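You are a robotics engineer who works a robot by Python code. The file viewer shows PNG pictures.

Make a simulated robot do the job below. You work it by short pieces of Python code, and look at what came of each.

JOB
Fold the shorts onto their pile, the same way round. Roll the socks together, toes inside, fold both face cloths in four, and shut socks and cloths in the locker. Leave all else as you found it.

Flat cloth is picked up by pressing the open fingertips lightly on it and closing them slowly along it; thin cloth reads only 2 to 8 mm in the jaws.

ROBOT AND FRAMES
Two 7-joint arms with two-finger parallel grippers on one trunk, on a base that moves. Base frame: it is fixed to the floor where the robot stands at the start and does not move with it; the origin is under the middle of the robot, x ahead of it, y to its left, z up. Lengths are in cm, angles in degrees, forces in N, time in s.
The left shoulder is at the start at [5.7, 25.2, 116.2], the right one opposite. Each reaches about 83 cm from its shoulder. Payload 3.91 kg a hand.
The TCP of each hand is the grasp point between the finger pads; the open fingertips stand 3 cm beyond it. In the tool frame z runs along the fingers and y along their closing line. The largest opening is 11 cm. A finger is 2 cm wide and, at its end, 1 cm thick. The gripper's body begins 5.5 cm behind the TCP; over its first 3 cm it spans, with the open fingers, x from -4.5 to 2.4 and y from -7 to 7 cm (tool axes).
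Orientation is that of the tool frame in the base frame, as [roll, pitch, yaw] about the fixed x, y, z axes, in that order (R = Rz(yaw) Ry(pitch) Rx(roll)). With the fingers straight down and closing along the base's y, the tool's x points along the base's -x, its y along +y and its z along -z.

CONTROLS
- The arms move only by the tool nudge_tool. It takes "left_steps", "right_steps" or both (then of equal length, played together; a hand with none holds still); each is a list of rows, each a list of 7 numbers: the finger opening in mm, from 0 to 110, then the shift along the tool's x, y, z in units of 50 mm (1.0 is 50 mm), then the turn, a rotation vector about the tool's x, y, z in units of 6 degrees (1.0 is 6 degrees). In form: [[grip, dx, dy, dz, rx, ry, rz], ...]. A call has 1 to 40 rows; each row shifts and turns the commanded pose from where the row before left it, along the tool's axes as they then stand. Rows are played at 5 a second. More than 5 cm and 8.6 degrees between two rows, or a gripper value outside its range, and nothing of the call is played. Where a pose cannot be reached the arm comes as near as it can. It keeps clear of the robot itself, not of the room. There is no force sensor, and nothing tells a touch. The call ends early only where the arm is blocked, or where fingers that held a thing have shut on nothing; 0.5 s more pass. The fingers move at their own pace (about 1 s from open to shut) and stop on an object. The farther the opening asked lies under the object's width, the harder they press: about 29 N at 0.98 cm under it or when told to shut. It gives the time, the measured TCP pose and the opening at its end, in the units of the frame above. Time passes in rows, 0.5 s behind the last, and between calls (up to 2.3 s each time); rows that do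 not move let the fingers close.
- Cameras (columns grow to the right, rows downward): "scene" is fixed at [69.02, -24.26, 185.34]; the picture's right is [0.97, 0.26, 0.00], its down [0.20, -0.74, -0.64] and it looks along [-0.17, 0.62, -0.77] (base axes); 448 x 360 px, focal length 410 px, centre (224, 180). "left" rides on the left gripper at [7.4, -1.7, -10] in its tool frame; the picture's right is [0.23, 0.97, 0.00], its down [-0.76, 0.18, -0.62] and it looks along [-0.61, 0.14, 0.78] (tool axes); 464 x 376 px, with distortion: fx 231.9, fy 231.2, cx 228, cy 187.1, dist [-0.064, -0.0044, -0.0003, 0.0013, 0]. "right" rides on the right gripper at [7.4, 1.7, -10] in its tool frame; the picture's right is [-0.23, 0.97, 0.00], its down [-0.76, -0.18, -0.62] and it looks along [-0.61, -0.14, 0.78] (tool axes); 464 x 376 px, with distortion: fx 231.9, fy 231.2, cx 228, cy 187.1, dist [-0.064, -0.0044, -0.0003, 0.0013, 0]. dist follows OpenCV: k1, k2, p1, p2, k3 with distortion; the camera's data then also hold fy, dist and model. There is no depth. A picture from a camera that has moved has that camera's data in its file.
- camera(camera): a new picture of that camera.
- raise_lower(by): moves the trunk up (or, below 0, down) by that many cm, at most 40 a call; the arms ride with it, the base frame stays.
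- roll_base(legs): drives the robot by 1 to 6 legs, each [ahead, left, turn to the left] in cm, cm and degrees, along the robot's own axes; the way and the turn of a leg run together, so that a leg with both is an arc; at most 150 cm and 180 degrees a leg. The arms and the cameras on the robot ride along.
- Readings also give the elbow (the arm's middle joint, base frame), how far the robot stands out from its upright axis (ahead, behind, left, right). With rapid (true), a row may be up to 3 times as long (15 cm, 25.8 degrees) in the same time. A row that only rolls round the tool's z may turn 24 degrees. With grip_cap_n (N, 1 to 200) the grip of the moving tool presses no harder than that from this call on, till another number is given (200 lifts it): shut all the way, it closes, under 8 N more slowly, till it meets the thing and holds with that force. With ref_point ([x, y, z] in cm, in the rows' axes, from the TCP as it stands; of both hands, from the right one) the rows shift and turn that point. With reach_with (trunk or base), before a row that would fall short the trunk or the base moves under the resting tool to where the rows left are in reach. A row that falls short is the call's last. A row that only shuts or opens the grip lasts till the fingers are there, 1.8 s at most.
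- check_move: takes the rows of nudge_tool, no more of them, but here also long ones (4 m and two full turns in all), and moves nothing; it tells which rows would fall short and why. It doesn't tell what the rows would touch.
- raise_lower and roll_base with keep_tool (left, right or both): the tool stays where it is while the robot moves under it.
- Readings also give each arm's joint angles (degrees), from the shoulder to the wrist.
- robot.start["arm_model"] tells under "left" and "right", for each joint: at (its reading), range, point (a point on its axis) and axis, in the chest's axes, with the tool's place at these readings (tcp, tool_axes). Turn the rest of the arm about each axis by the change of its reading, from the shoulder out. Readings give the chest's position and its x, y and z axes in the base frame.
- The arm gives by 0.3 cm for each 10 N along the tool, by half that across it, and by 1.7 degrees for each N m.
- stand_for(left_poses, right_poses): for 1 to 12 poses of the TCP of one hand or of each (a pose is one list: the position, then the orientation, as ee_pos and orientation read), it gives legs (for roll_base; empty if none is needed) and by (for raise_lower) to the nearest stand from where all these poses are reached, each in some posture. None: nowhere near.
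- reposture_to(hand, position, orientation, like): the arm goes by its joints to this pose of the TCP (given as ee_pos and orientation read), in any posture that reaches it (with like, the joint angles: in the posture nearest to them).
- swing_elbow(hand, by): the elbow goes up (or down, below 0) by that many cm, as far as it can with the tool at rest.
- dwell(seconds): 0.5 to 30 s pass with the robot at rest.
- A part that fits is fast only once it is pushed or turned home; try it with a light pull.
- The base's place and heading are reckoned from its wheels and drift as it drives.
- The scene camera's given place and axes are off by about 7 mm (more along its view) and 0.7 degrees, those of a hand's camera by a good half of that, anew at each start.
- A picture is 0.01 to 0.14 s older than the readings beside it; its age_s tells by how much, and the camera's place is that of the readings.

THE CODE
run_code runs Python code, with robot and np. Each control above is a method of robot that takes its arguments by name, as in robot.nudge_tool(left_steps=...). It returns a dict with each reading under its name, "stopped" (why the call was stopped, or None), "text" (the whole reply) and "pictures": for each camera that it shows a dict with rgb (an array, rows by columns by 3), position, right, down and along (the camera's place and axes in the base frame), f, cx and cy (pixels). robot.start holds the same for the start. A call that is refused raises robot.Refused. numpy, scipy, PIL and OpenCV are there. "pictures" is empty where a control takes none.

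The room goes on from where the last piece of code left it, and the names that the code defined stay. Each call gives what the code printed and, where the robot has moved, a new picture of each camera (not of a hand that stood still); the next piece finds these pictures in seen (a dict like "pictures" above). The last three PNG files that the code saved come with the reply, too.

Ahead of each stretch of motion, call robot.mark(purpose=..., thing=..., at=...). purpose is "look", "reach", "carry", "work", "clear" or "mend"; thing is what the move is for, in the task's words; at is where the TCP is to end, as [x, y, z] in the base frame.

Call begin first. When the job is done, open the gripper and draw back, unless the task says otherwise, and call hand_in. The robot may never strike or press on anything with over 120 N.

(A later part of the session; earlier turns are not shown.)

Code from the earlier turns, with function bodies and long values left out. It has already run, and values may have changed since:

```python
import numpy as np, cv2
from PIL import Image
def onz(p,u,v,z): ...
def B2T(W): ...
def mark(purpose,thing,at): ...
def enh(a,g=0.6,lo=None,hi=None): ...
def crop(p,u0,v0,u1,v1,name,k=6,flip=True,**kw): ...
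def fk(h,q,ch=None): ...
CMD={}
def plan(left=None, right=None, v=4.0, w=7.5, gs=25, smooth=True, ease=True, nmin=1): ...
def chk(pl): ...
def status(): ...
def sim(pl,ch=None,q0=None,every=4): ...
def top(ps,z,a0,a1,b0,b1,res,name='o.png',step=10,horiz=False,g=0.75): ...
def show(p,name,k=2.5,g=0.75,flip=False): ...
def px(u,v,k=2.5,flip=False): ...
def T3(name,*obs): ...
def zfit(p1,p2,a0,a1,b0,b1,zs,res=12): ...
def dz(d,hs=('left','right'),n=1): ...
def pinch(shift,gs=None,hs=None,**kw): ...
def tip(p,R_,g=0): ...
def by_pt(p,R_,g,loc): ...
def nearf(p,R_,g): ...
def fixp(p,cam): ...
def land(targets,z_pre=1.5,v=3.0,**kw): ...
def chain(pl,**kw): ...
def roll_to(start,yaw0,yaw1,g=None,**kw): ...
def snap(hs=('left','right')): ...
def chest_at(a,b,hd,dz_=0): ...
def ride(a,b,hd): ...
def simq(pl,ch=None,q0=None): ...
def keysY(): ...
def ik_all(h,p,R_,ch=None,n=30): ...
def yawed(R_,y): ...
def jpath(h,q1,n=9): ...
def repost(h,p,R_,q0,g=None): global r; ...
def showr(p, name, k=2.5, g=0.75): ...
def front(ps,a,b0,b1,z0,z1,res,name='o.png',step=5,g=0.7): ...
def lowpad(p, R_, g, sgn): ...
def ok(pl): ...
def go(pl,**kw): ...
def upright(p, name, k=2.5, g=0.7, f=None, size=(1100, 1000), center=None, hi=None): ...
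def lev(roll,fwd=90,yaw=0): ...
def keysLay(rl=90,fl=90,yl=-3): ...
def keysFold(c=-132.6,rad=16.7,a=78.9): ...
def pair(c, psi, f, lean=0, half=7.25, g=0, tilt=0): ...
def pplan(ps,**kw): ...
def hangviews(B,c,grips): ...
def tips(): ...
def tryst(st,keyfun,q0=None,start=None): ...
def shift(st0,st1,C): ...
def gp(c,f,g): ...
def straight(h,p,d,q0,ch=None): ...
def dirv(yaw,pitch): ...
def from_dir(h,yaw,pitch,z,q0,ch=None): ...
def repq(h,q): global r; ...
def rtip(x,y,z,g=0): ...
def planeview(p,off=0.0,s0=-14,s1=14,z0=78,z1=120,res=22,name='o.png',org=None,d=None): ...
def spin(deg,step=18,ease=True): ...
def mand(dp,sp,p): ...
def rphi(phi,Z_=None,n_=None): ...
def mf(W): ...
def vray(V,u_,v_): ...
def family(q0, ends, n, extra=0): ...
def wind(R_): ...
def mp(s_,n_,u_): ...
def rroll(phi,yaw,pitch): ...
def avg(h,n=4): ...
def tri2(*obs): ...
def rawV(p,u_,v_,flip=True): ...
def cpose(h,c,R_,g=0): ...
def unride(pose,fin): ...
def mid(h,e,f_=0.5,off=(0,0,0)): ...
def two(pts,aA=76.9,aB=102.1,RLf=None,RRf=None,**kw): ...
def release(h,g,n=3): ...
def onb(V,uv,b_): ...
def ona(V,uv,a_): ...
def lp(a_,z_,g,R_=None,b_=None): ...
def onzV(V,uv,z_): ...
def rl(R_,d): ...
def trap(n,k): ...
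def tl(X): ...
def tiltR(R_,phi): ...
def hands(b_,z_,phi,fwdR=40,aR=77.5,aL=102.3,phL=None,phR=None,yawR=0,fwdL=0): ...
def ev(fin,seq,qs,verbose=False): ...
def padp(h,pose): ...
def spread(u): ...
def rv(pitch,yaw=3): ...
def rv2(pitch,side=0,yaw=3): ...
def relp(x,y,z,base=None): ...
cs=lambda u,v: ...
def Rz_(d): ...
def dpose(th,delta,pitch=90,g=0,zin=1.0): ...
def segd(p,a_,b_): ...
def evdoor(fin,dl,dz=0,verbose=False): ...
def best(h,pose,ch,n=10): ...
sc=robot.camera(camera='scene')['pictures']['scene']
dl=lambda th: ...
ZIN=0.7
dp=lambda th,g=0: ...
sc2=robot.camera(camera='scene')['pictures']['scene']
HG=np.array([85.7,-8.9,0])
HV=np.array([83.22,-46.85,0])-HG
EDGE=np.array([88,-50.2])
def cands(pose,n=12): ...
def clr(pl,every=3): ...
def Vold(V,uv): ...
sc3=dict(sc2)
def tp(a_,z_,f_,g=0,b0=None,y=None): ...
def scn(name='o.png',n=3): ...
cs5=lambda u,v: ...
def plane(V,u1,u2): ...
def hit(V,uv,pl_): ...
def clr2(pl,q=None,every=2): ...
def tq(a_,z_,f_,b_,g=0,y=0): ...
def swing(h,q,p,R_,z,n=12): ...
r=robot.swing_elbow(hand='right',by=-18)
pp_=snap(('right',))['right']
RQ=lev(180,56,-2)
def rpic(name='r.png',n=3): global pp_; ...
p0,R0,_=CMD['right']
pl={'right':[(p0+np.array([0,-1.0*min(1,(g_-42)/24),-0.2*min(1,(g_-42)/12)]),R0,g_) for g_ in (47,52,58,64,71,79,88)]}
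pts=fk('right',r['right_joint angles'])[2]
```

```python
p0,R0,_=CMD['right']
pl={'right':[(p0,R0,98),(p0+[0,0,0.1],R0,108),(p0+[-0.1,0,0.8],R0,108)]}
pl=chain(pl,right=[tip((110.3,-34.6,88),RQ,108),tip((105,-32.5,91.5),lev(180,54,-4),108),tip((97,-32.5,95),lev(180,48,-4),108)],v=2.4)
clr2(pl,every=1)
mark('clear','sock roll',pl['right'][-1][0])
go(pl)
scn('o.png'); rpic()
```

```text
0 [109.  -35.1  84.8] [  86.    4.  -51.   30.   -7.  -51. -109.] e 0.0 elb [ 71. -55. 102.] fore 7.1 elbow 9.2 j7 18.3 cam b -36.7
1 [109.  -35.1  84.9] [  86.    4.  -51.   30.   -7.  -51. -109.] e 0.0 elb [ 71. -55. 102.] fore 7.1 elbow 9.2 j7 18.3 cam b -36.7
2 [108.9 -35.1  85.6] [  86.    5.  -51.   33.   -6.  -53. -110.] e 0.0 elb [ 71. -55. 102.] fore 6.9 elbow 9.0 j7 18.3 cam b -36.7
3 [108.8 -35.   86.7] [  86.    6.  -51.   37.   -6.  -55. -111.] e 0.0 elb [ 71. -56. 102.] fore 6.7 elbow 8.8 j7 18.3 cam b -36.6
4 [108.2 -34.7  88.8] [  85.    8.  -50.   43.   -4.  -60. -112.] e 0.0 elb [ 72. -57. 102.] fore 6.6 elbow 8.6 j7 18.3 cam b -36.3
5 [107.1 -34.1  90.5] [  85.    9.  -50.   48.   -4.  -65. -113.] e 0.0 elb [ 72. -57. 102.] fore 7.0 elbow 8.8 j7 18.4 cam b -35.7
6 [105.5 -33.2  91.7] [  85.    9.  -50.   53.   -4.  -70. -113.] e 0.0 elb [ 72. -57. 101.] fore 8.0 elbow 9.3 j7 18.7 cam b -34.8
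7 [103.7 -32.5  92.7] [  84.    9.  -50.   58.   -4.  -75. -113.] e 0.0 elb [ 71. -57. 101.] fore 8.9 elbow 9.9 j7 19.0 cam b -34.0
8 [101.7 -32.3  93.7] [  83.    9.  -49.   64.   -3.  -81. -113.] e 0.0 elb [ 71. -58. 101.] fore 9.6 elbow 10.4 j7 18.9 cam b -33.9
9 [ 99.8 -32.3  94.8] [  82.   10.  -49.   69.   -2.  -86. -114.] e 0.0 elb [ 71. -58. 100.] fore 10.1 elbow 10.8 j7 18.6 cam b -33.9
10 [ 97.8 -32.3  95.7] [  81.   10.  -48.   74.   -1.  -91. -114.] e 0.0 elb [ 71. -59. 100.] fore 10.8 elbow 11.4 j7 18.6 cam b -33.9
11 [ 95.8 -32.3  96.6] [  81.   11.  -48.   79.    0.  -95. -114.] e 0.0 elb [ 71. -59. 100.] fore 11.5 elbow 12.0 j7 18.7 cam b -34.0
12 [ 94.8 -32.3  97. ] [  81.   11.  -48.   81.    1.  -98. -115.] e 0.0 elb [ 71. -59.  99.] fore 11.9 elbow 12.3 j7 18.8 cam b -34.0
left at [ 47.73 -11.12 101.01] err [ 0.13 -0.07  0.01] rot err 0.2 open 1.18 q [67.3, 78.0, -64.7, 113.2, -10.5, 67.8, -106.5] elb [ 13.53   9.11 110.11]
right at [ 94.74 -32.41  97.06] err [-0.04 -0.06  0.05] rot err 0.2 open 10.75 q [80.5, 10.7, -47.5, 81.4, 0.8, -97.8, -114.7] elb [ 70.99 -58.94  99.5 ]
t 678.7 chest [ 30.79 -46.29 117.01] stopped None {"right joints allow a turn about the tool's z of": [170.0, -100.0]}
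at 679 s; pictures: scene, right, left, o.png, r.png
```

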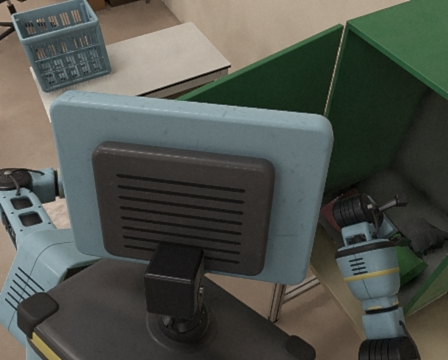

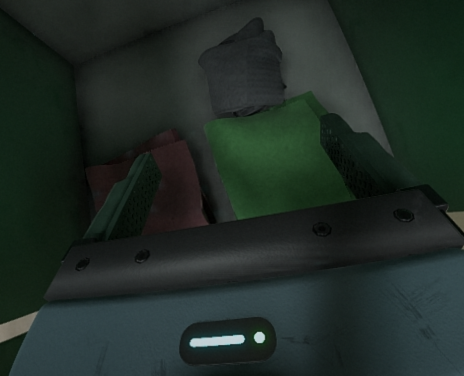

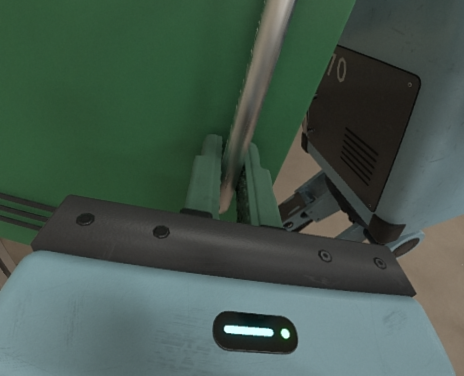

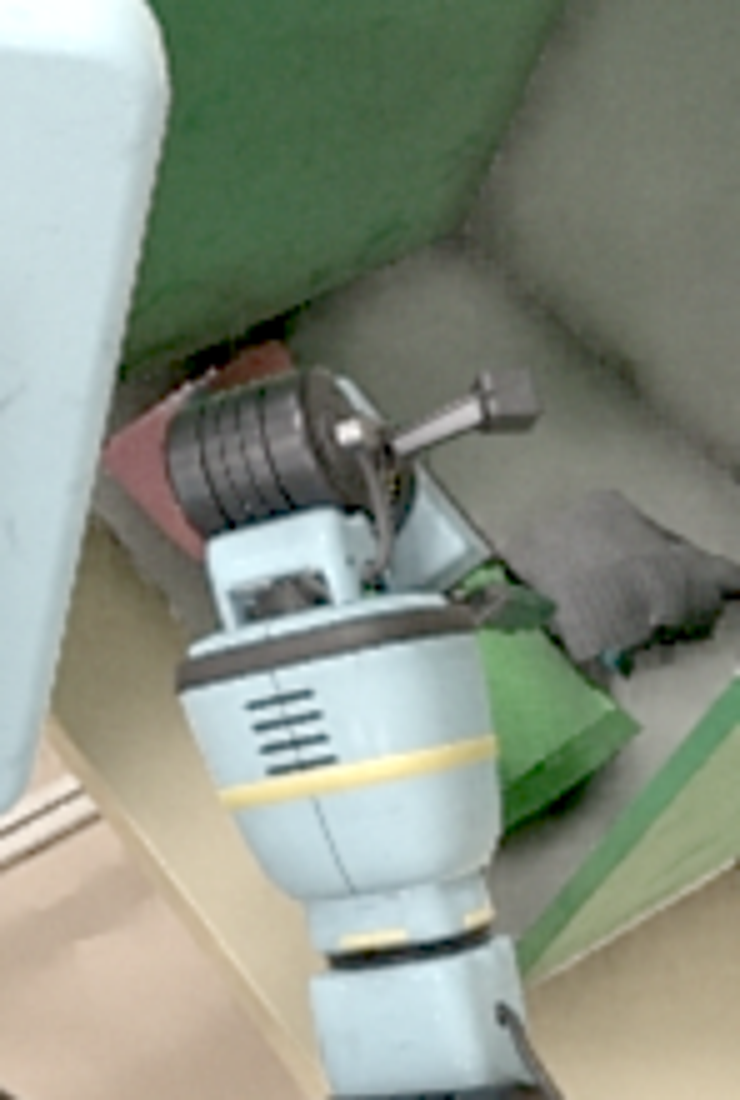

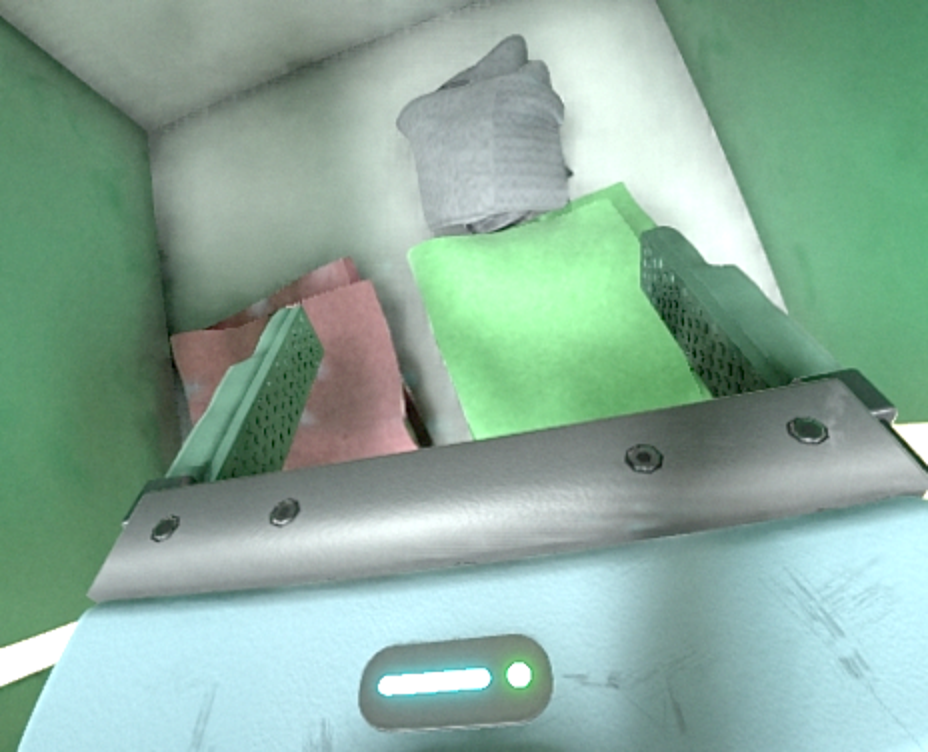

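```python
pp_=avg('right',8)
V=upright(pp_,'a.png',center=[111,-35,83],f=1700,g=0.8,size=(1000,900))
s3=dict(sc2); s3['rgb']=np.mean([robot.camera(camera='scene')['pictures']['scene']['rgb'] for i in range(8)],0).astype(np.uint8)
crop(s3,390,205,448,275,'b.png',k=14,flip=False,g=0.6)
top([pp_],84,100,124,-48,-22,0.03,'c.png',step=2)
```

```text
at 679 s; pictures: a.png, b.png
```

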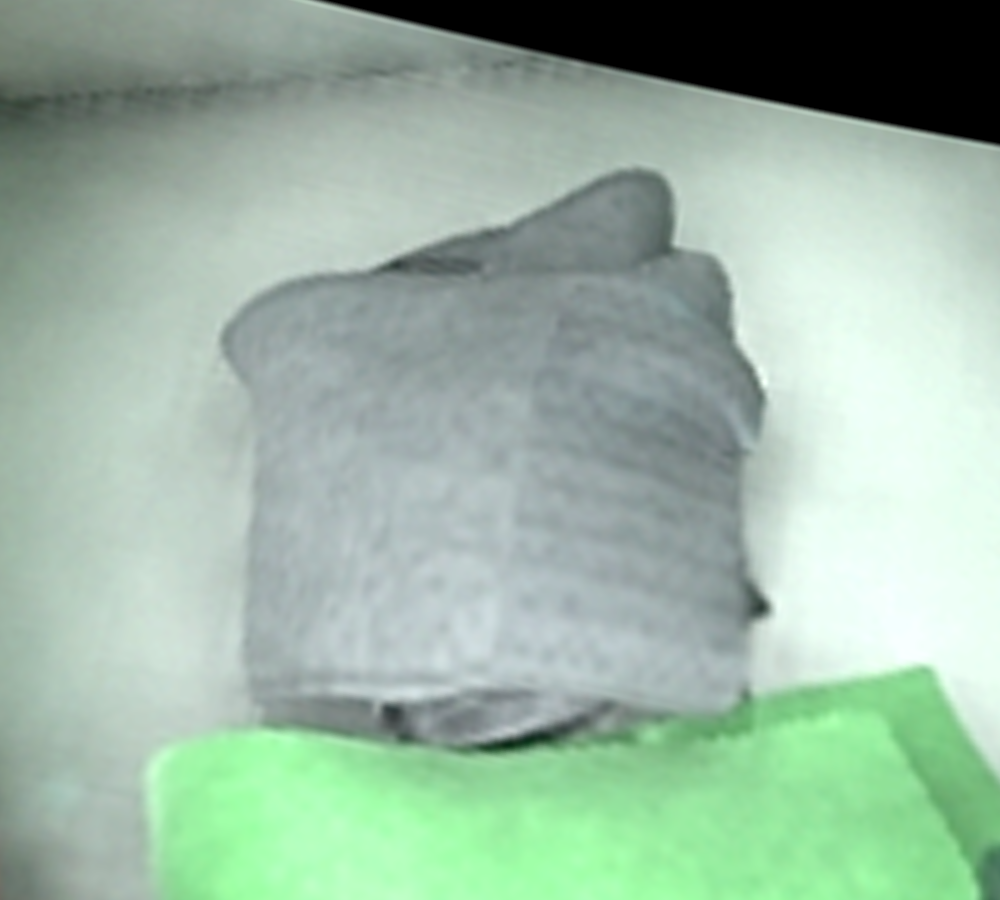

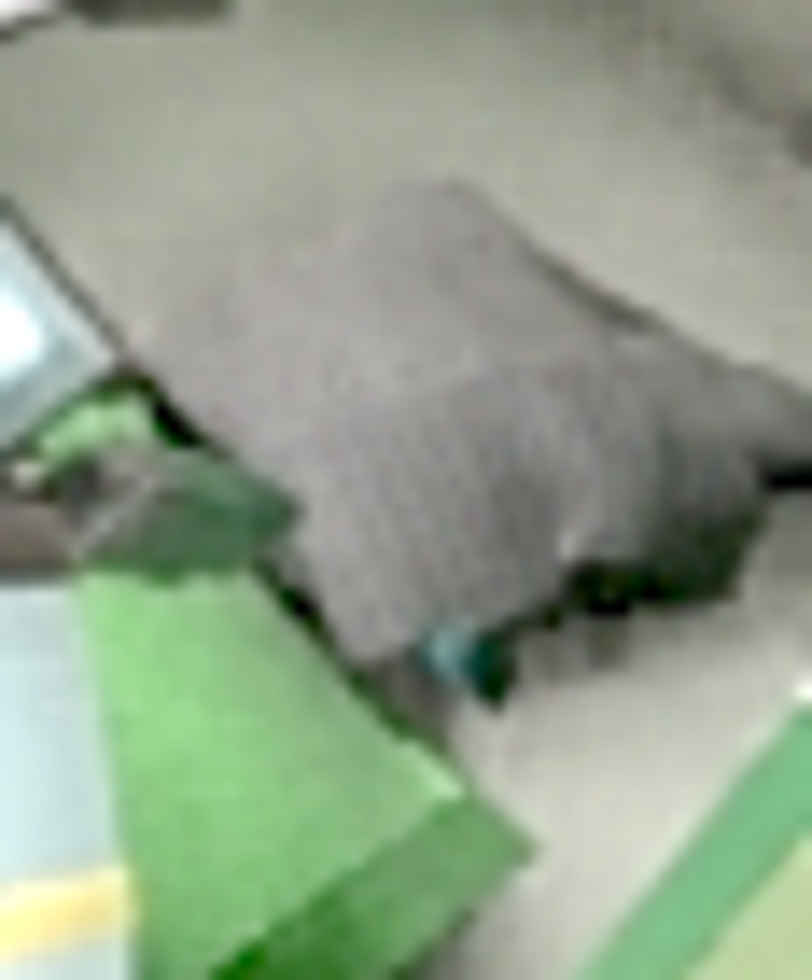

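```python
print(ZIN,HG,HV,CMD['left'][0],dp(82)[0],CMD['left'][2])
plR=plan(right=[((85,-35,96),lev(180,50,-4),100),((77.5,-42,94.5),lev(180,50,-6),90),((76,-54,94),lev(180,50,-10),80),((78,-68,95),lev(180,52,-12),80),((80,-80,97),lev(180,55,-12),80)],v=4.5)
clr2(plR,every=1); chk(plR)
```

```text
0.7 [85.7 -8.9  0. ] [ -2.48 -37.95   0.  ] [ 47.6  -11.05 101.  ] [ 47.6  -11.05 101.  ] 0
0 [ 92.7 -32.6  96.8] [  79.   11.  -48.   86.   -0. -101. -113.] e 0.0 elb [ 71. -59.  99.] fore 13.0 elbow 13.3 j7 19.1 cam b -34.2
1 [ 88.6 -33.6  96.4] [  75.   13.  -50.   96.   -3. -107. -111.] e 0.0 elb [ 70. -61.  97.] fore 15.1 elbow 15.2 j7 19.8 cam b -35.2
2 [ 84.7 -35.2  95.9] [  71.   14.  -52.  105.   -5. -112. -109.] e 0.0 elb [ 69. -62.  95.] fore 17.2 elbow 17.3 j7 20.9 cam b -36.8
3 [ 81.1 -37.4  95.3] [  56.    5.  -39.  113.  -25. -113. -126.] e 0.0 elb [ 61. -60.  89.] fore 23.2 elbow 23.7 j7 22.0 cam b -39.0
4 [ 78.2 -40.4  94.7] [  47.    2.  -36.  122.  -33. -113. -133.] e 0.0 elb [ 57. -61.  86.] fore 26.3 elbow 27.9 j7 22.8 cam b -42.0
5 [ 76.9 -44.5  94.3] [  41.    4.  -33.  129.  -36. -113. -136.] e 0.0 elb [ 55. -63.  85.] fore 26.6 elbow 30.3 j7 22.4 cam b -46.0
6 [ 76.3 -48.7  94.1] [  36.    7.  -29.  135.  -35. -113. -138.] e 0.0 elb [ 53. -66.  84.] fore 26.4 elbow 32.1 j7 22.1 cam b -50.2
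7 [ 76.  -52.9  94. ] [  32.   11.  -24.  141.  -33. -113. -139.] e 0.0 elb [ 52. -69.  84.] fore 26.3 elbow 33.8 j7 22.2 cam b -54.4
8 [ 76.2 -57.1  94.1] [  29.   14.  -19.  142.  -30. -112. -139.] e 1.3 elb [ 52. -72.  84.] fore 25.2 elbow 34.5 j7 21.3 cam b -58.6
9 [ 76.8 -61.3  94.4] [  27.   18.  -12.  142.  -25. -110. -140.] e 2.5 elb [ 52. -75.  84.] fore 23.9 elbow 35.2 j7 20.4 cam b -62.7
10 [ 77.6 -65.5  94.7] [  24.   22.   -3.  142.  -18. -108. -141.] e 3.4 elb [ 52. -78.  85.] fore 23.4 elbow 36.7 j7 20.5 cam b -66.8
11 [ 78.3 -69.7  95.2] [  20.   25.    9.  142.   -7. -103. -142.] e 3.9 elb [ 51. -81.  86.] fore 24.8 elbow 39.5 j7 22.6 cam b -71.0
12 [ 78.9 -73.8  95.8] [  13.   27.   23.  142.    5.  -95. -146.] e 3.8 elb [ 48. -84.  87.] fore 28.5 elbow 43.6 j7 26.6 cam b -75.1
13 [ 79.6 -77.9  96.6] [   7.   27.   36.  142.   15.  -89. -151.] e 2.8 elb [ 46. -86.  88.] fore 33.0 elbow 47.5 j7 31.2 cam b -79.1
14 [ 80. -80.  97.] [   5.   27.   41.  142.   19.  -86. -153.] e 2.1 elb [ 44. -87.  88.] fore 34.9 elbow 49.2 j7 33.2 cam b -81.2
15 rows: right hand would fall short: row 9, 10, 11, 12, 13, 14, 15 (row 9: joint 4 at its end (1 is at the shoulder); short by 1.7 cm and 0.0 degrees; the last pose is in reach with the trunk moved by 5.0 cm; with reach_with the robot looks for a place from which the rows are in reach)
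at 679 s; pictures: scene
```

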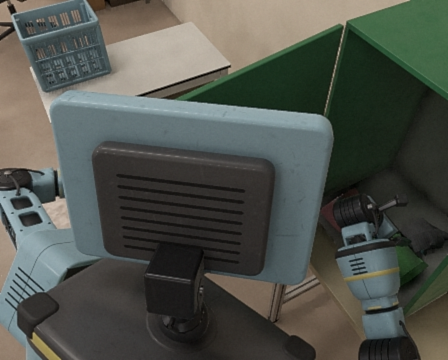

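```python
plR=plan(right=[((85,-35,95),lev(180,52,-8),100),((78,-42,92.5),lev(180,52,-18),90),((77,-54,91.5),lev(180,52,-28),80),((81,-66,92),lev(180,52,-30),80),((84,-78,95),lev(180,55,-30),80)],v=4.5)
clr2(plR,every=1); chk(plR)
# distance of the hand's outline from the locker's right wall
def hand_pts(p,R_,g):
    P=[[x,y*(g/20+1.5),z] for x in(-1,1) for y in(-1,1) for z in(3,0,-4)]+[[x,y,z] for x in(-4.5,2.4) for y in(-8,-4,0,4,8) for z in(-5.5,-9)]+[[x,1.7+y,z] for x in(6,10) for y in(-2,2) for z in(-8,-12)]
    return p+R_.apply(np.array(P,float))
for p,R_,g in plR['right']:
    P=hand_pts(p,R_,g); d=[segd(x,[87.5,-50.2],[124,-50.2]) for x in P]; print(p.round(1),'wall %.1f low %.1f'%(min(d),P[:,2].min()))
```

```text
0 [ 92.7 -32.5  96.7] [  79.   11.  -49.   86.   -1. -101. -113.] e 0.0 elb [ 71. -59.  98.] fore 13.1 elbow 13.3 j7 19.3 cam b -34.1
1 [ 88.7 -33.5  95.9] [  75.   12.  -51.   94.   -5. -107. -109.] e 0.0 elb [ 70. -60.  97.] fore 15.3 elbow 15.4 j7 20.3 cam b -35.0
2 [ 85. -35.  95.] [  71.   13.  -53.  102.   -9. -113. -106.] e 0.0 elb [ 69. -61.  95.] fore 17.5 elbow 17.5 j7 21.5 cam b -36.5
3 [ 81.6 -37.2  93.9] [  56.    3.  -40.  108.  -31. -113. -121.] e 0.0 elb [ 61. -59.  89.] fore 23.7 elbow 24.1 j7 22.7 cam b -38.5
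4 [ 78.8 -40.1  92.9] [  47.   -0.  -37.  114.  -42. -113. -126.] e 0.0 elb [ 56. -60.  86.] fore 26.8 elbow 28.3 j7 23.4 cam b -41.3
5 [ 77.7 -44.   92.2] [  41.   -0.  -33.  120.  -47. -113. -128.] e 0.0 elb [ 53. -61.  85.] fore 26.9 elbow 30.5 j7 22.6 cam b -45.1
6 [ 77.2 -48.2  91.8] [  36.    2.  -30.  125.  -48. -113. -129.] e 0.0 elb [ 52. -63.  84.] fore 25.8 elbow 31.8 j7 21.5 cam b -49.1
7 [ 77.  -52.3  91.5] [  33.    4.  -26.  130.  -48. -113. -130.] e 0.0 elb [ 51. -66.  84.] fore 24.8 elbow 33.0 j7 20.7 cam b -53.1
8 [ 77.3 -56.5  91.5] [  29.    8.  -21.  134.  -45. -112. -131.] e 0.0 elb [ 50. -69.  83.] fore 23.9 elbow 34.1 j7 20.1 cam b -57.2
9 [ 78.7 -60.4  91.7] [  27.   11.  -14.  136.  -40. -110. -132.] e 0.0 elb [ 50. -71.  84.] fore 22.6 elbow 34.7 j7 19.2 cam b -61.1
10 [ 80.4 -64.2  91.9] [  26.   14.   -6.  137.  -33. -108. -134.] e 0.0 elb [ 50. -73.  84.] fore 21.7 elbow 35.3 j7 19.0 cam b -64.9
11 [ 81.6 -68.2  92.3] [  23.   17.    2.  138.  -27. -105. -135.] e 0.0 elb [ 50. -76.  84.] fore 22.1 elbow 36.8 j7 20.1 cam b -68.8
12 [ 82.7 -72.2  93.1] [  21.   20.   10.  138.  -21. -102. -137.] e 0.0 elb [ 50. -78.  85.] fore 23.5 elbow 38.5 j7 22.2 cam b -72.6
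13 [ 83.6 -76.1  94.3] [  19.   23.   18.  138.  -14.  -99. -139.] e 0.0 elb [ 50. -80.  86.] fore 25.4 elbow 40.2 j7 24.7 cam b -76.4
14 [ 84. -78.  95.] [  18.   24.   22.  138.  -11.  -97. -141.] e 0.0 elb [ 50. -81.  86.] fore 26.6 elbow 41.1 j7 26.1 cam b -78.2
15 rows: every row is in reach
[ 92.7 -32.5  96.7] wall 9.9 low 93.9
[ 88.7 -33.5  95.9] wall 9.4 low 93.2
[ 85. -35.  95.] wall 8.3 low 92.4
[ 81.6 -37.2  93.9] wall 7.6 low 91.3
[ 78.8 -40.1  92.9] wall 8.2 low 90.3
[ 77.7 -44.   92.2] wall 9.0 low 89.6
[ 77.2 -48.2  91.8] wall 8.1 low 89.1
[ 77.  -52.3  91.5] wall 5.5 low 88.9
[ 77.3 -56.5  91.5] wall 5.7 low 88.9
[ 78.7 -60.4  91.7] wall 7.6 low 89.0
[ 80.4 -64.2  91.9] wall 8.0 low 89.2
[ 81.6 -68.2  92.3] wall 10.6 low 89.6
[ 82.7 -72.2  93.1] wall 13.5 low 90.5
[ 83.6 -76.1  94.3] wall 16.4 low 91.8
[ 84. -78.  95.] wall 17.8 low 92.5
at 679 s; pictures: scene
```

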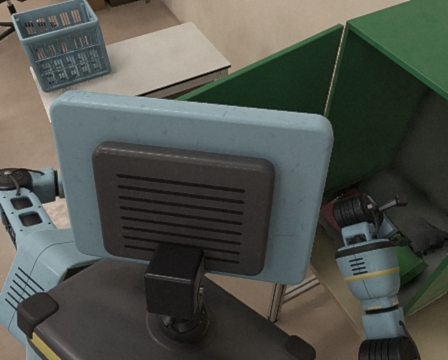

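```python
mark('clear','sock roll',plR['right'][-1][0])
go(plR)
scn('o.png')
pl={'left':[dp(82-76*u) for u in trap(24,3)]}
chk(pl); sim(pl,every=3)
```

```text
left at [ 47.72 -11.13 101.01] err [ 0.12 -0.08  0.01] rot err 0.2 open 1.18 q [67.3, 78.0, -64.7, 113.2, -10.5, 67.8, -106.5] elb [ 13.53   9.11 110.11]
right at [ 83.99 -78.    94.94] err [-0.01  0.   -0.06] rot err 0.2 open 8.15 q [21.9, 15.1, 25.1, 137.5, -15.2, -95.0, -150.7] elb [ 49.15 -76.33  84.3 ]
t 683.0 chest [ 30.78 -46.3  117.04] stopped None {"right joints allow a turn about the tool's z of": [90.0, -90.0]}
24 rows: every row is in reach
left 0 [ 47.66 -11.81 101.  ] [  67.   78.  -65.  115.  -10.   66. -107.] e 0.0 0.0 elb [ 13.51   9.03 110.15]
left 3 [ 48.69 -17.84 101.  ] [  66.   76.  -66.  125.  -12.   51. -107.] e 0.0 0.0 elb [ 14.31   8.97 108.98]
left 6 [ 50.97 -24.32 101.  ] [  67.   68.  -69.  132.  -17.   34. -103.] e 0.0 0.0 elb [ 17.63   8.71 106.06]
left 9 [ 54.38 -30.27 101.  ] [ 74.  57. -78. 134. -25.  17. -96.] e 0.0 0.0 elb [ 23.68   7.88 103.49]
left 12 [ 58.73 -35.56 101.  ] [ 81.  45. -88. 134. -26.  -8. -97.] e 0.0 0.0 elb [ 30.88   5.77 102.08]
left 15 [ 63.96 -39.98 101.  ] [  82.   30.  -90.  129.  -23.  -29. -100.] e 0.0 0.0 elb [ 37.7    1.23 100.06]
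left 18 [ 69.91 -43.39 101.  ] [  81.   17.  -89.  120.  -23.  -43. -102.] e 0.0 0.0 elb [42.74 -4.68 98.32]
left 21 [ 76.35 -45.72 101.  ] [  79.    3.  -86.  106.  -27.  -55. -103.] e 0.0 0.0 elb [ 46.31 -11.86  97.14]
left 23 [ 78.58 -46.23 101.  ] [  79.   -2.  -85.  100.  -28.  -58. -102.] e 0.0 0.0 elb [ 47.25 -14.32  97.14]
at 683 s; pictures: scene, right, left, o.png
```

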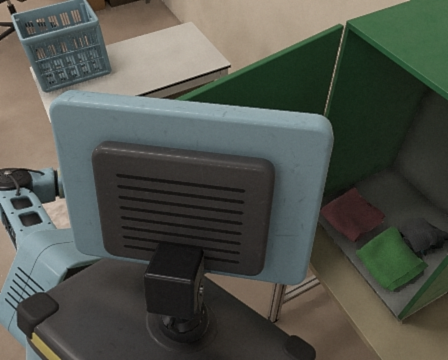

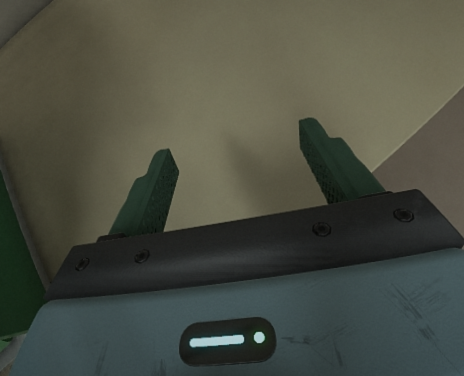

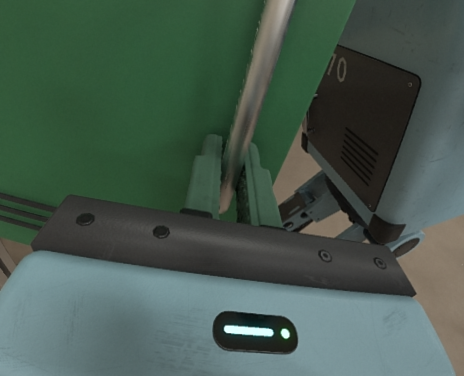

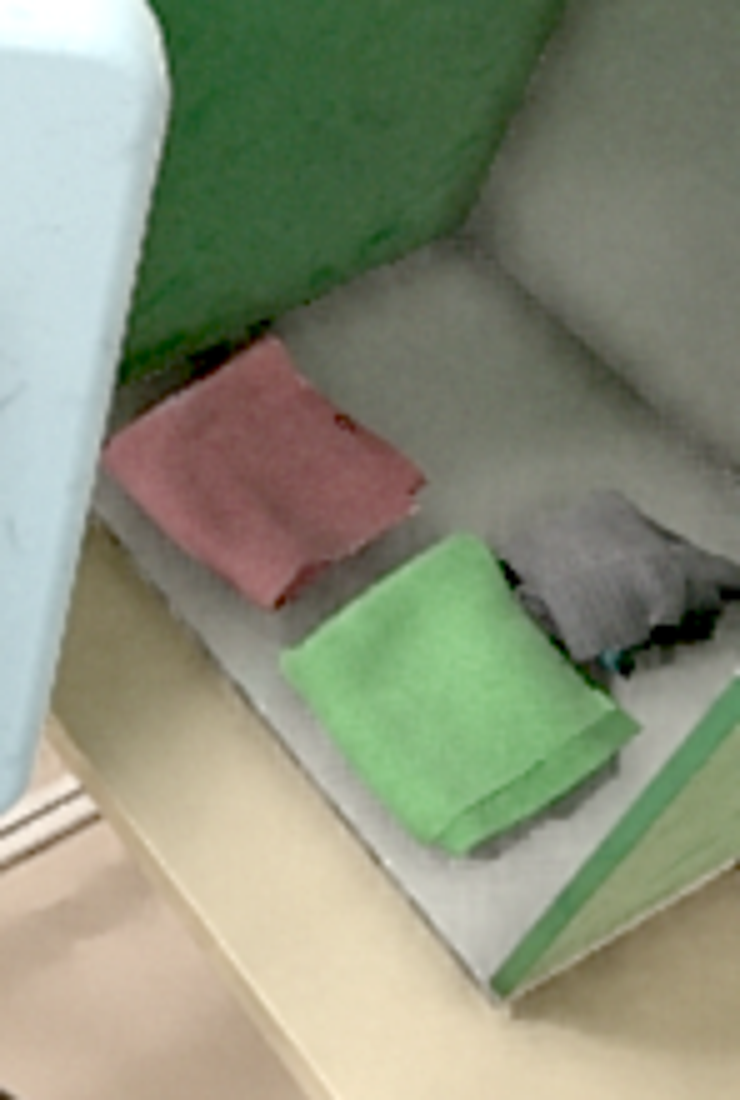

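```python
mark('work','locker door',dp(0)[0])
pl={'left':[dp(82-77*u) for u in trap(25,3)]}
go(pl)
scn('o.png')
pL=avg('left',3)
Image.fromarray(enh(pL['rgb'],g=0.7,lo=0,hi=np.percentile(pL['rgb'],98))).resize((928,752),Image.BICUBIC).save('l.png')
```

```text
left at [ 79.21 -46.34 101.04] err [-0.02  0.01  0.04] rot err 0.3 open 1.18 q [79.9, -2.7, -85.9, 97.6, -28.1, -59.0, -100.6] elb [ 47.7  -14.83  97.79]
right at [ 83.89 -77.97  94.99] err [-0.11  0.03 -0.01] rot err 0.2 open 8.15 q [21.8, 15.1, 25.0, 137.4, -15.2, -94.9, -150.6] elb [ 49.16 -76.32  84.39]
t 688.4 chest [ 30.65 -46.28 117.1 ] stopped None {"left joints allow a turn about the tool's z of": [120.0, -90.0]}
at 688 s; pictures: scene, left, o.png, l.png
```

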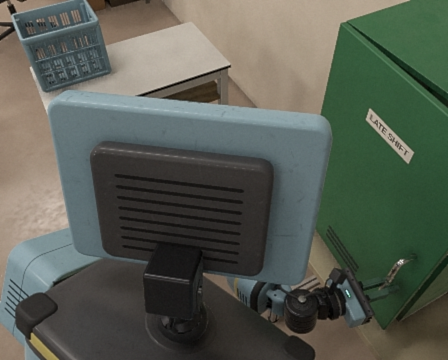

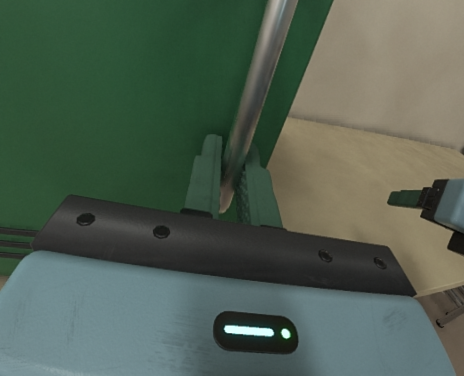

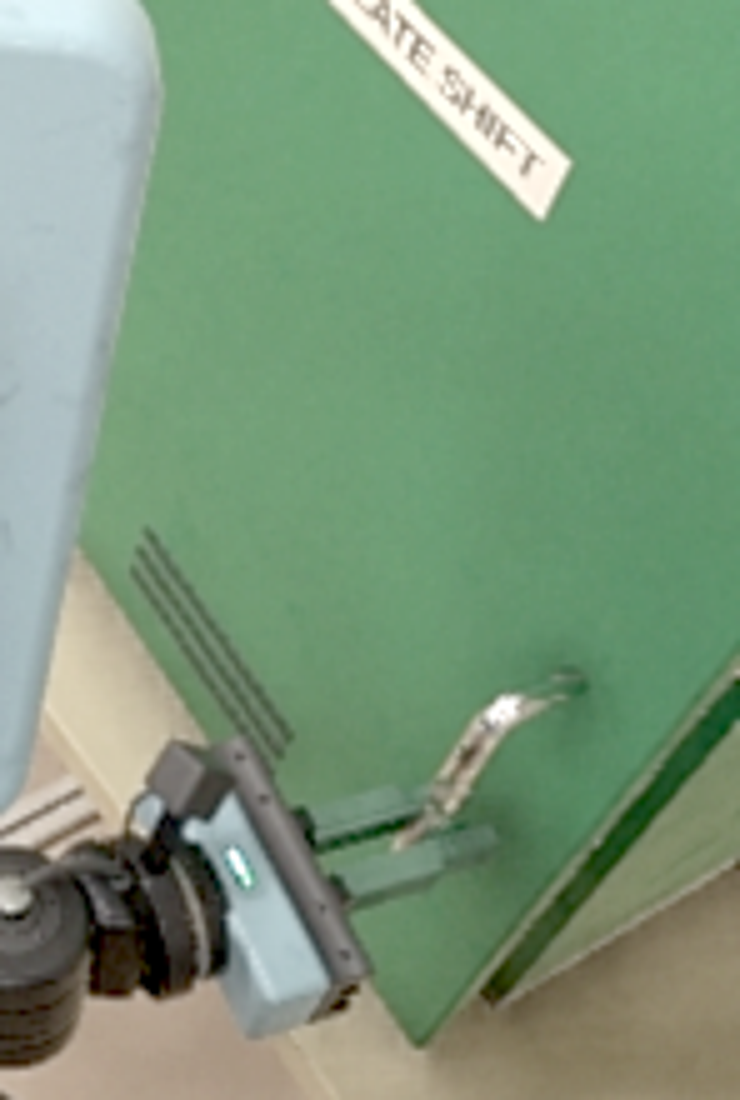

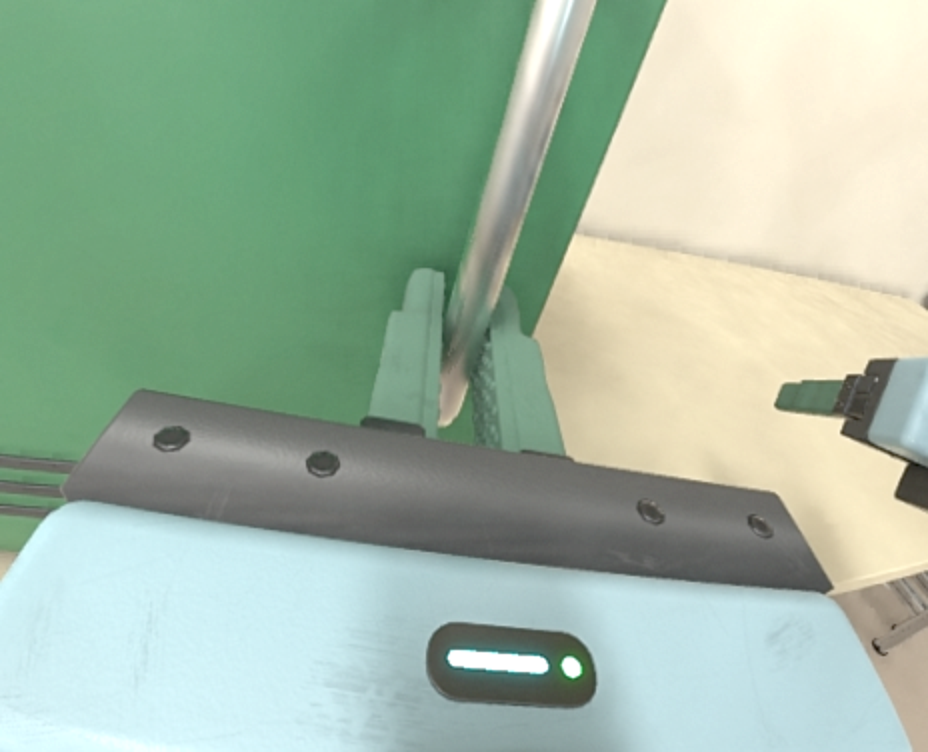

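```python
pl={'left':[dp(t_) for t_ in (4.2,3.2,2.2,1.4,0.7,0.2,-0.2)]}
go(pl,grip_cap_n=30)
print(dp(0)[0])
scn('o.png')
pL=avg('left',3)
Image.fromarray(enh(pL['rgb'],g=0.7,lo=0,hi=np.percentile(pL['rgb'],98))).resize((928,752),Image.BICUBIC).save('l.png')
```

```text
left at [ 82.58 -46.82 101.05] err [-0.07 -0.01  0.05] rot err 0.4 open 1.18 q [79.7, -9.4, -84.3, 87.1, -30.6, -61.9, -99.4] elb [ 48.89 -18.54  98.18]
right at [ 83.86 -77.97  95.  ] err [-0.14  0.03  0.  ] rot err 0.2 open 8.15 q [21.8, 15.1, 25.0, 137.4, -15.2, -94.9, -150.6] elb [ 49.16 -76.32  84.39]
t 689.9 chest [ 30.63 -46.28 117.1 ] stopped None {"left joints allow a turn about the tool's z of": [110.0, -70.0]}
[ 82.52 -46.8  101.  ]
at 690 s; pictures: scene, left, o.png, l.png
```

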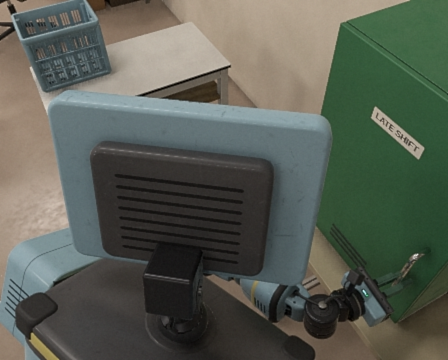

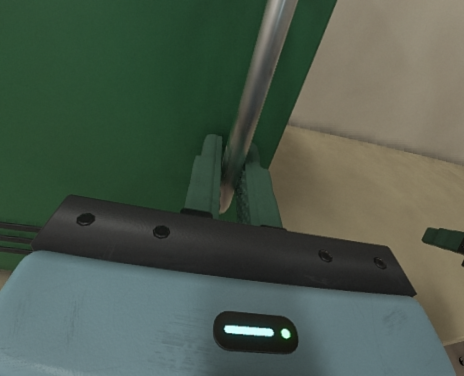

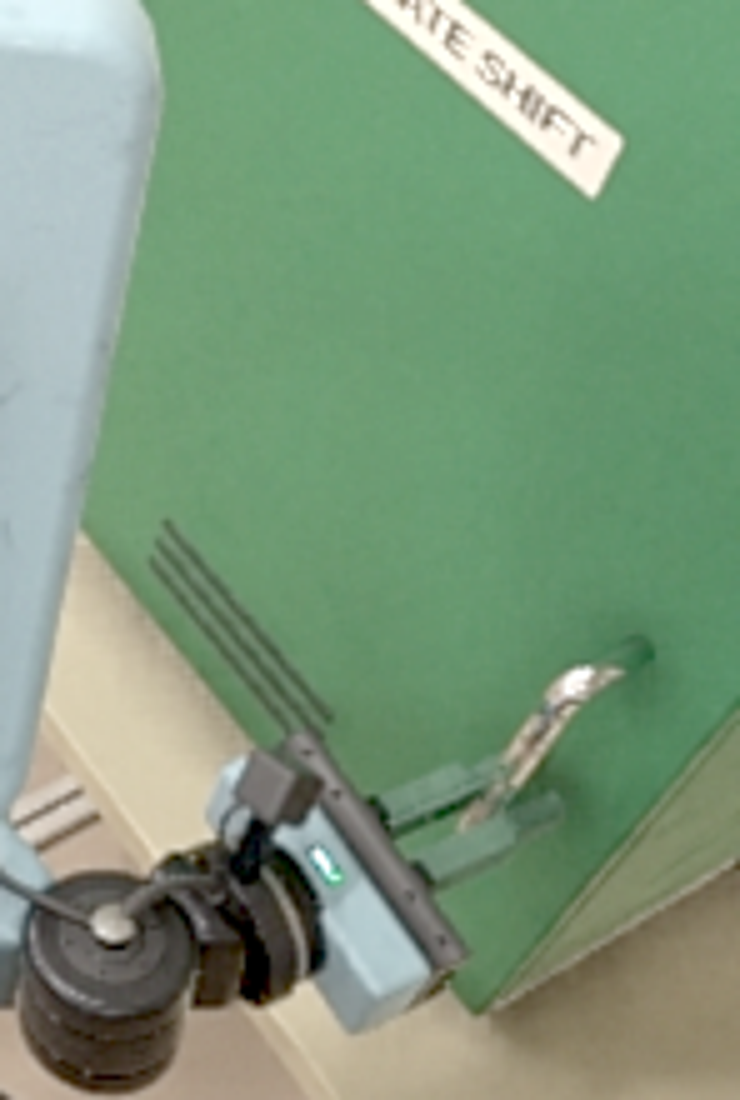

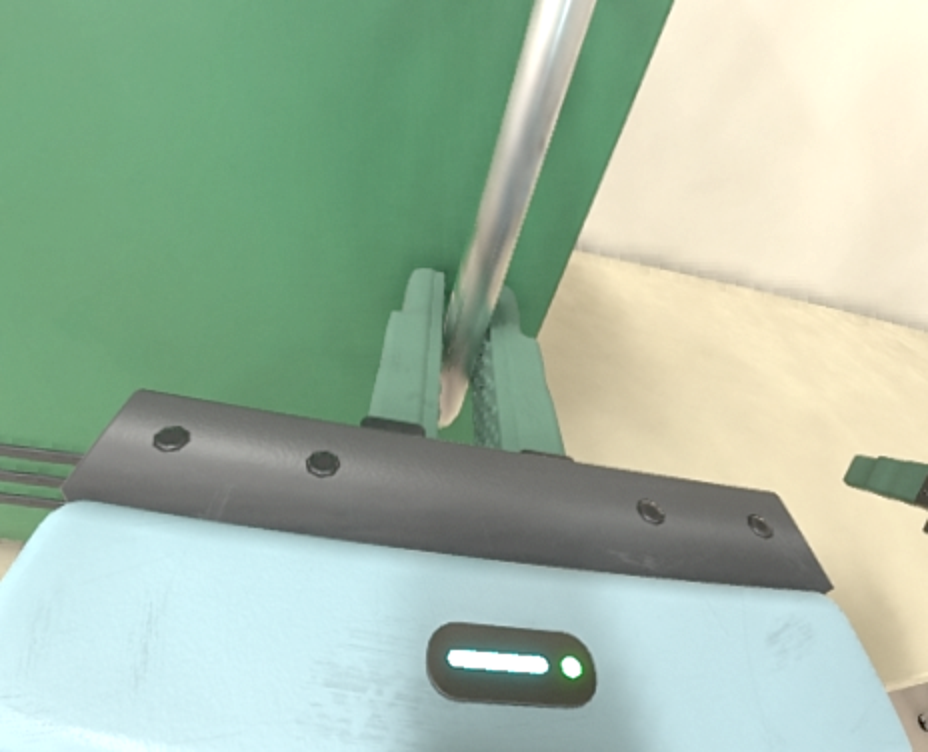

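```python
pl={'left':[dp(t_) for t_ in (-0.5,-0.8)]}
go(pl)
scn('o.png')
pL2=avg('left',3)
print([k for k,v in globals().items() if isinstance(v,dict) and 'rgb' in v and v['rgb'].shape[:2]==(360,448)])
```

```text
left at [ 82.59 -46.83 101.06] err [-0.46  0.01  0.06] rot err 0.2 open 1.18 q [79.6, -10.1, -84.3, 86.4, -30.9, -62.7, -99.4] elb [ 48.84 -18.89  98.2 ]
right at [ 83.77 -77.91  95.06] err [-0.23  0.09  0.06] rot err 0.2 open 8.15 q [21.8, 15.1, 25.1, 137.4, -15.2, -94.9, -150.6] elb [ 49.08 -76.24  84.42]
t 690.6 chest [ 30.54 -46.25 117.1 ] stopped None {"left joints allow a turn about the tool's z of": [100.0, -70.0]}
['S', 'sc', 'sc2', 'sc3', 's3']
at 691 s; pictures: scene, o.png
```

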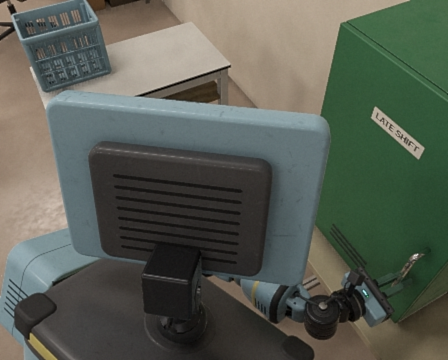

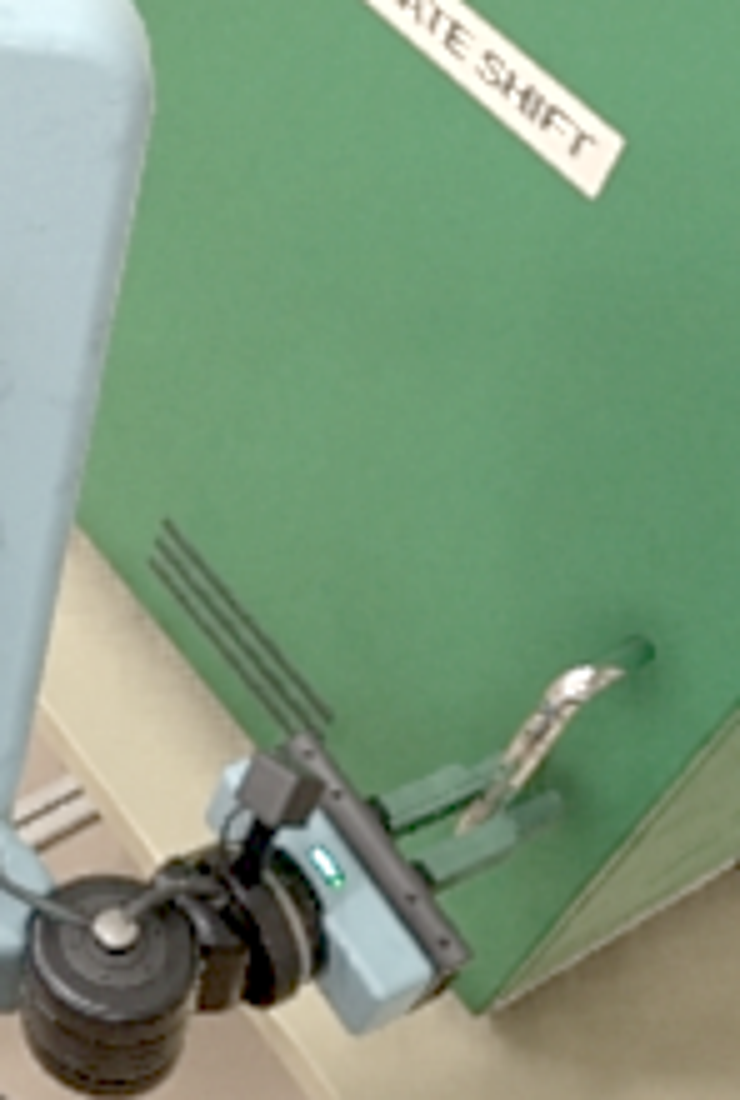

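```python
now=np.mean([robot.camera(camera='scene')['pictures']['scene']['rgb'] for i in range(6)],0).astype(np.uint8)
st=robot.start['pictures']['scene']['rgb']
Image.fromarray(np.hstack([st,now])).resize((1792,720),Image.BICUBIC).save('a.png')
def shift(a_,b_,x0,y0,x1,y1):
    A=cv2.cvtColor(a_,cv2.COLOR_RGB2GRAY).astype(np.float32); B=cv2.cvtColor(b_,cv2.COLOR_RGB2GRAY).astype(np.float32)
    A=cv2.resize(A[y0:y1,x0:x1],None,fx=8,fy=8,interpolation=cv2.INTER_CUBIC); B=cv2.resize(B[y0-4:y1+4,x0-4:x1+4],None,fx=8,fy=8,interpolation=cv2.INTER_CUBIC)
    m=cv2.matchTemplate(B,A,cv2.TM_CCOEFF_NORMED); _,v,_,l=cv2.minMaxLoc(m); return (np.array(l)-32)/8,round(v,3)
for nm,pic in(('start',st),('sc',sc['rgb']),('sc2',sc2['rgb']),('sc3',sc3['rgb'])):
    print(nm,'label',shift(pic,now,368,102,430,164),'handle top',shift(pic,now,408,243,436,264),'corner',shift(pic,now,335,12,365,45))
```

```text
start label (array([0., 0.]), 0.998) handle top (array([-0.12,  0.  ]), 0.972) corner (array([0., 0.]), 0.999)
sc label (array([0., 0.]), 0.999) handle top (array([0., 0.]), 0.991) corner (array([0., 0.]), 0.999)
sc2 label (array([-4., -4.]), 0.168) handle top (array([ 4.  , -3.75]), 0.312) corner (array([ 0.12, -0.5 ]), 0.892)
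sc3 label (array([-4., -4.]), 0.176) handle top (array([ 2.62, -1.5 ]), 0.437) corner (array([ 4., -2.]), 0.85)
at 691 s; pictures: a.png
```

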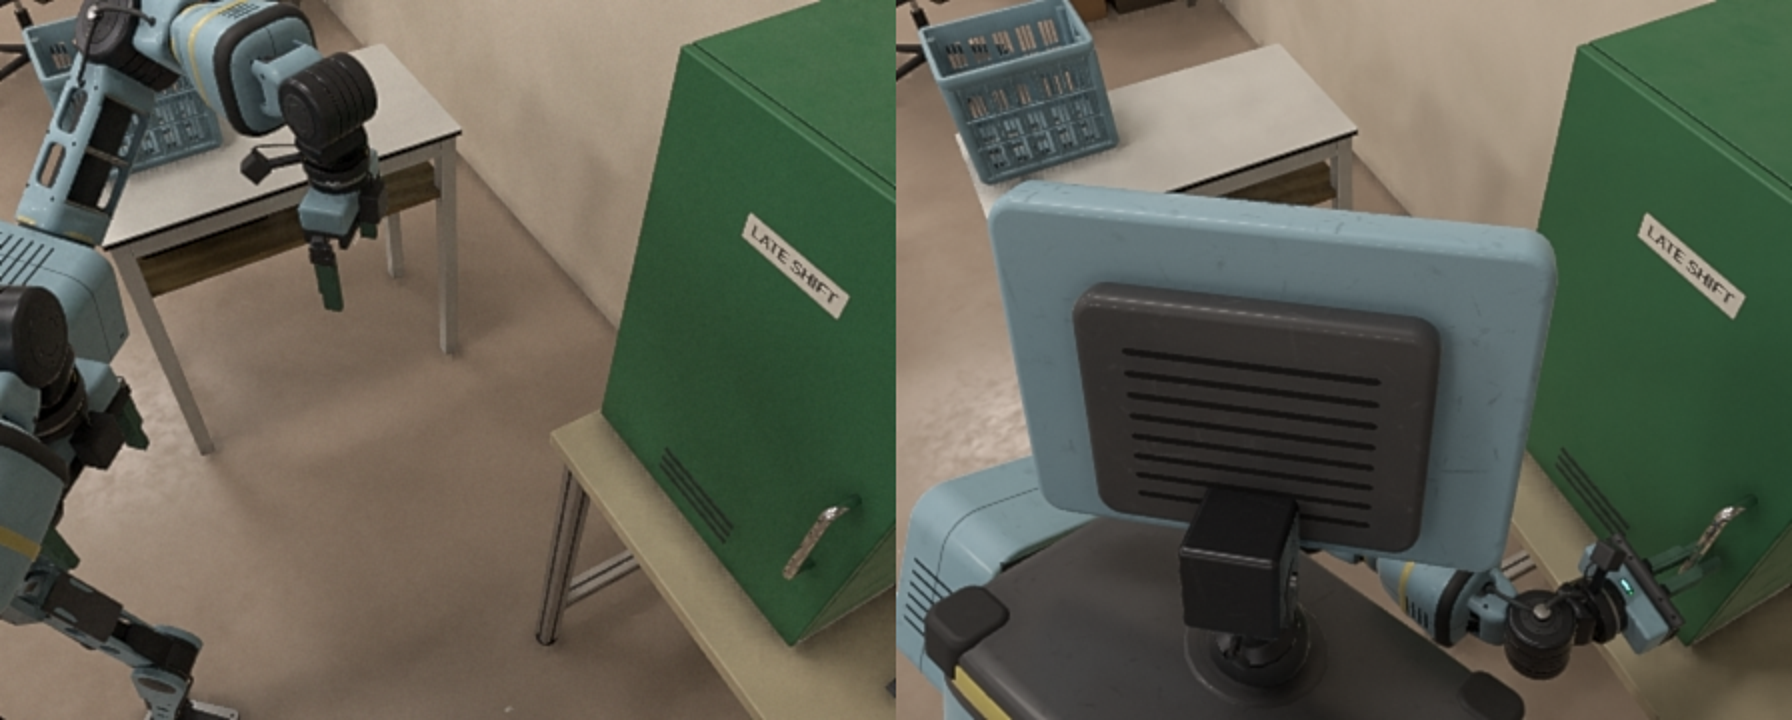

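```python
p0,R0,_=dp(0)
pl={'left':[(p0,R0,14),(p0,R0,32),(p0+R0.apply([0,0,-0.4]),R0,50)]}
pl=chain(pl,left=[(p0+R0.apply([0,0,-6]),R0,70),(p0+R0.apply([0,0,-13])+[0,2,0],yawed(R0,-6),80)],v=3)
chk(pl)
mark('clear','locker door',pl['left'][-1][0])
go(pl,grip_cap_n=200)
now=np.mean([robot.camera(camera='scene')['pictures']['scene']['rgb'] for i in range(6)],0).astype(np.uint8)
for nm,pic in(('start',st),('sc',sc['rgb'])):
    print(nm,'label',shift(pic,now,368,102,430,164),'handle',shift(pic,now,392,243,436,295),'corner',shift(pic,now,335,12,365,45),'basket',shift(pic,now,40,68,105,92))
scn('o.png')
```

```text
9 rows: every row is in reach
left at [ 69.41 -44.   101.04] err [-0.14 -0.1   0.04] rot err 0.3 open 7.84 q [75.5, 5.8, -90.3, 119.0, -31.9, -72.6, -104.6] elb [ 44.25 -11.03  95.31]
right at [ 83.89 -78.01  94.99] err [-0.11 -0.01 -0.01] rot err 0.2 open 8.15 q [21.8, 15.1, 25.1, 137.5, -15.2, -94.9, -150.7] elb [ 49.16 -76.32  84.4 ]
t 693.0 chest [ 30.67 -46.32 117.07] stopped None {"left joints allow a turn about the tool's z of": [120.0, -130.0]}
start label (array([0., 0.]), 0.998) handle (array([0., 0.]), 0.973) corner (array([0., 0.]), 0.999) basket (array([ 2.62, -0.62]), 0.78)
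sc label (array([0., 0.]), 0.999) handle (array([0., 0.]), 0.992) corner (array([0., 0.]), 0.999) basket (array([0., 0.]), 0.998)
at 693 s; pictures: scene, left, o.png
```

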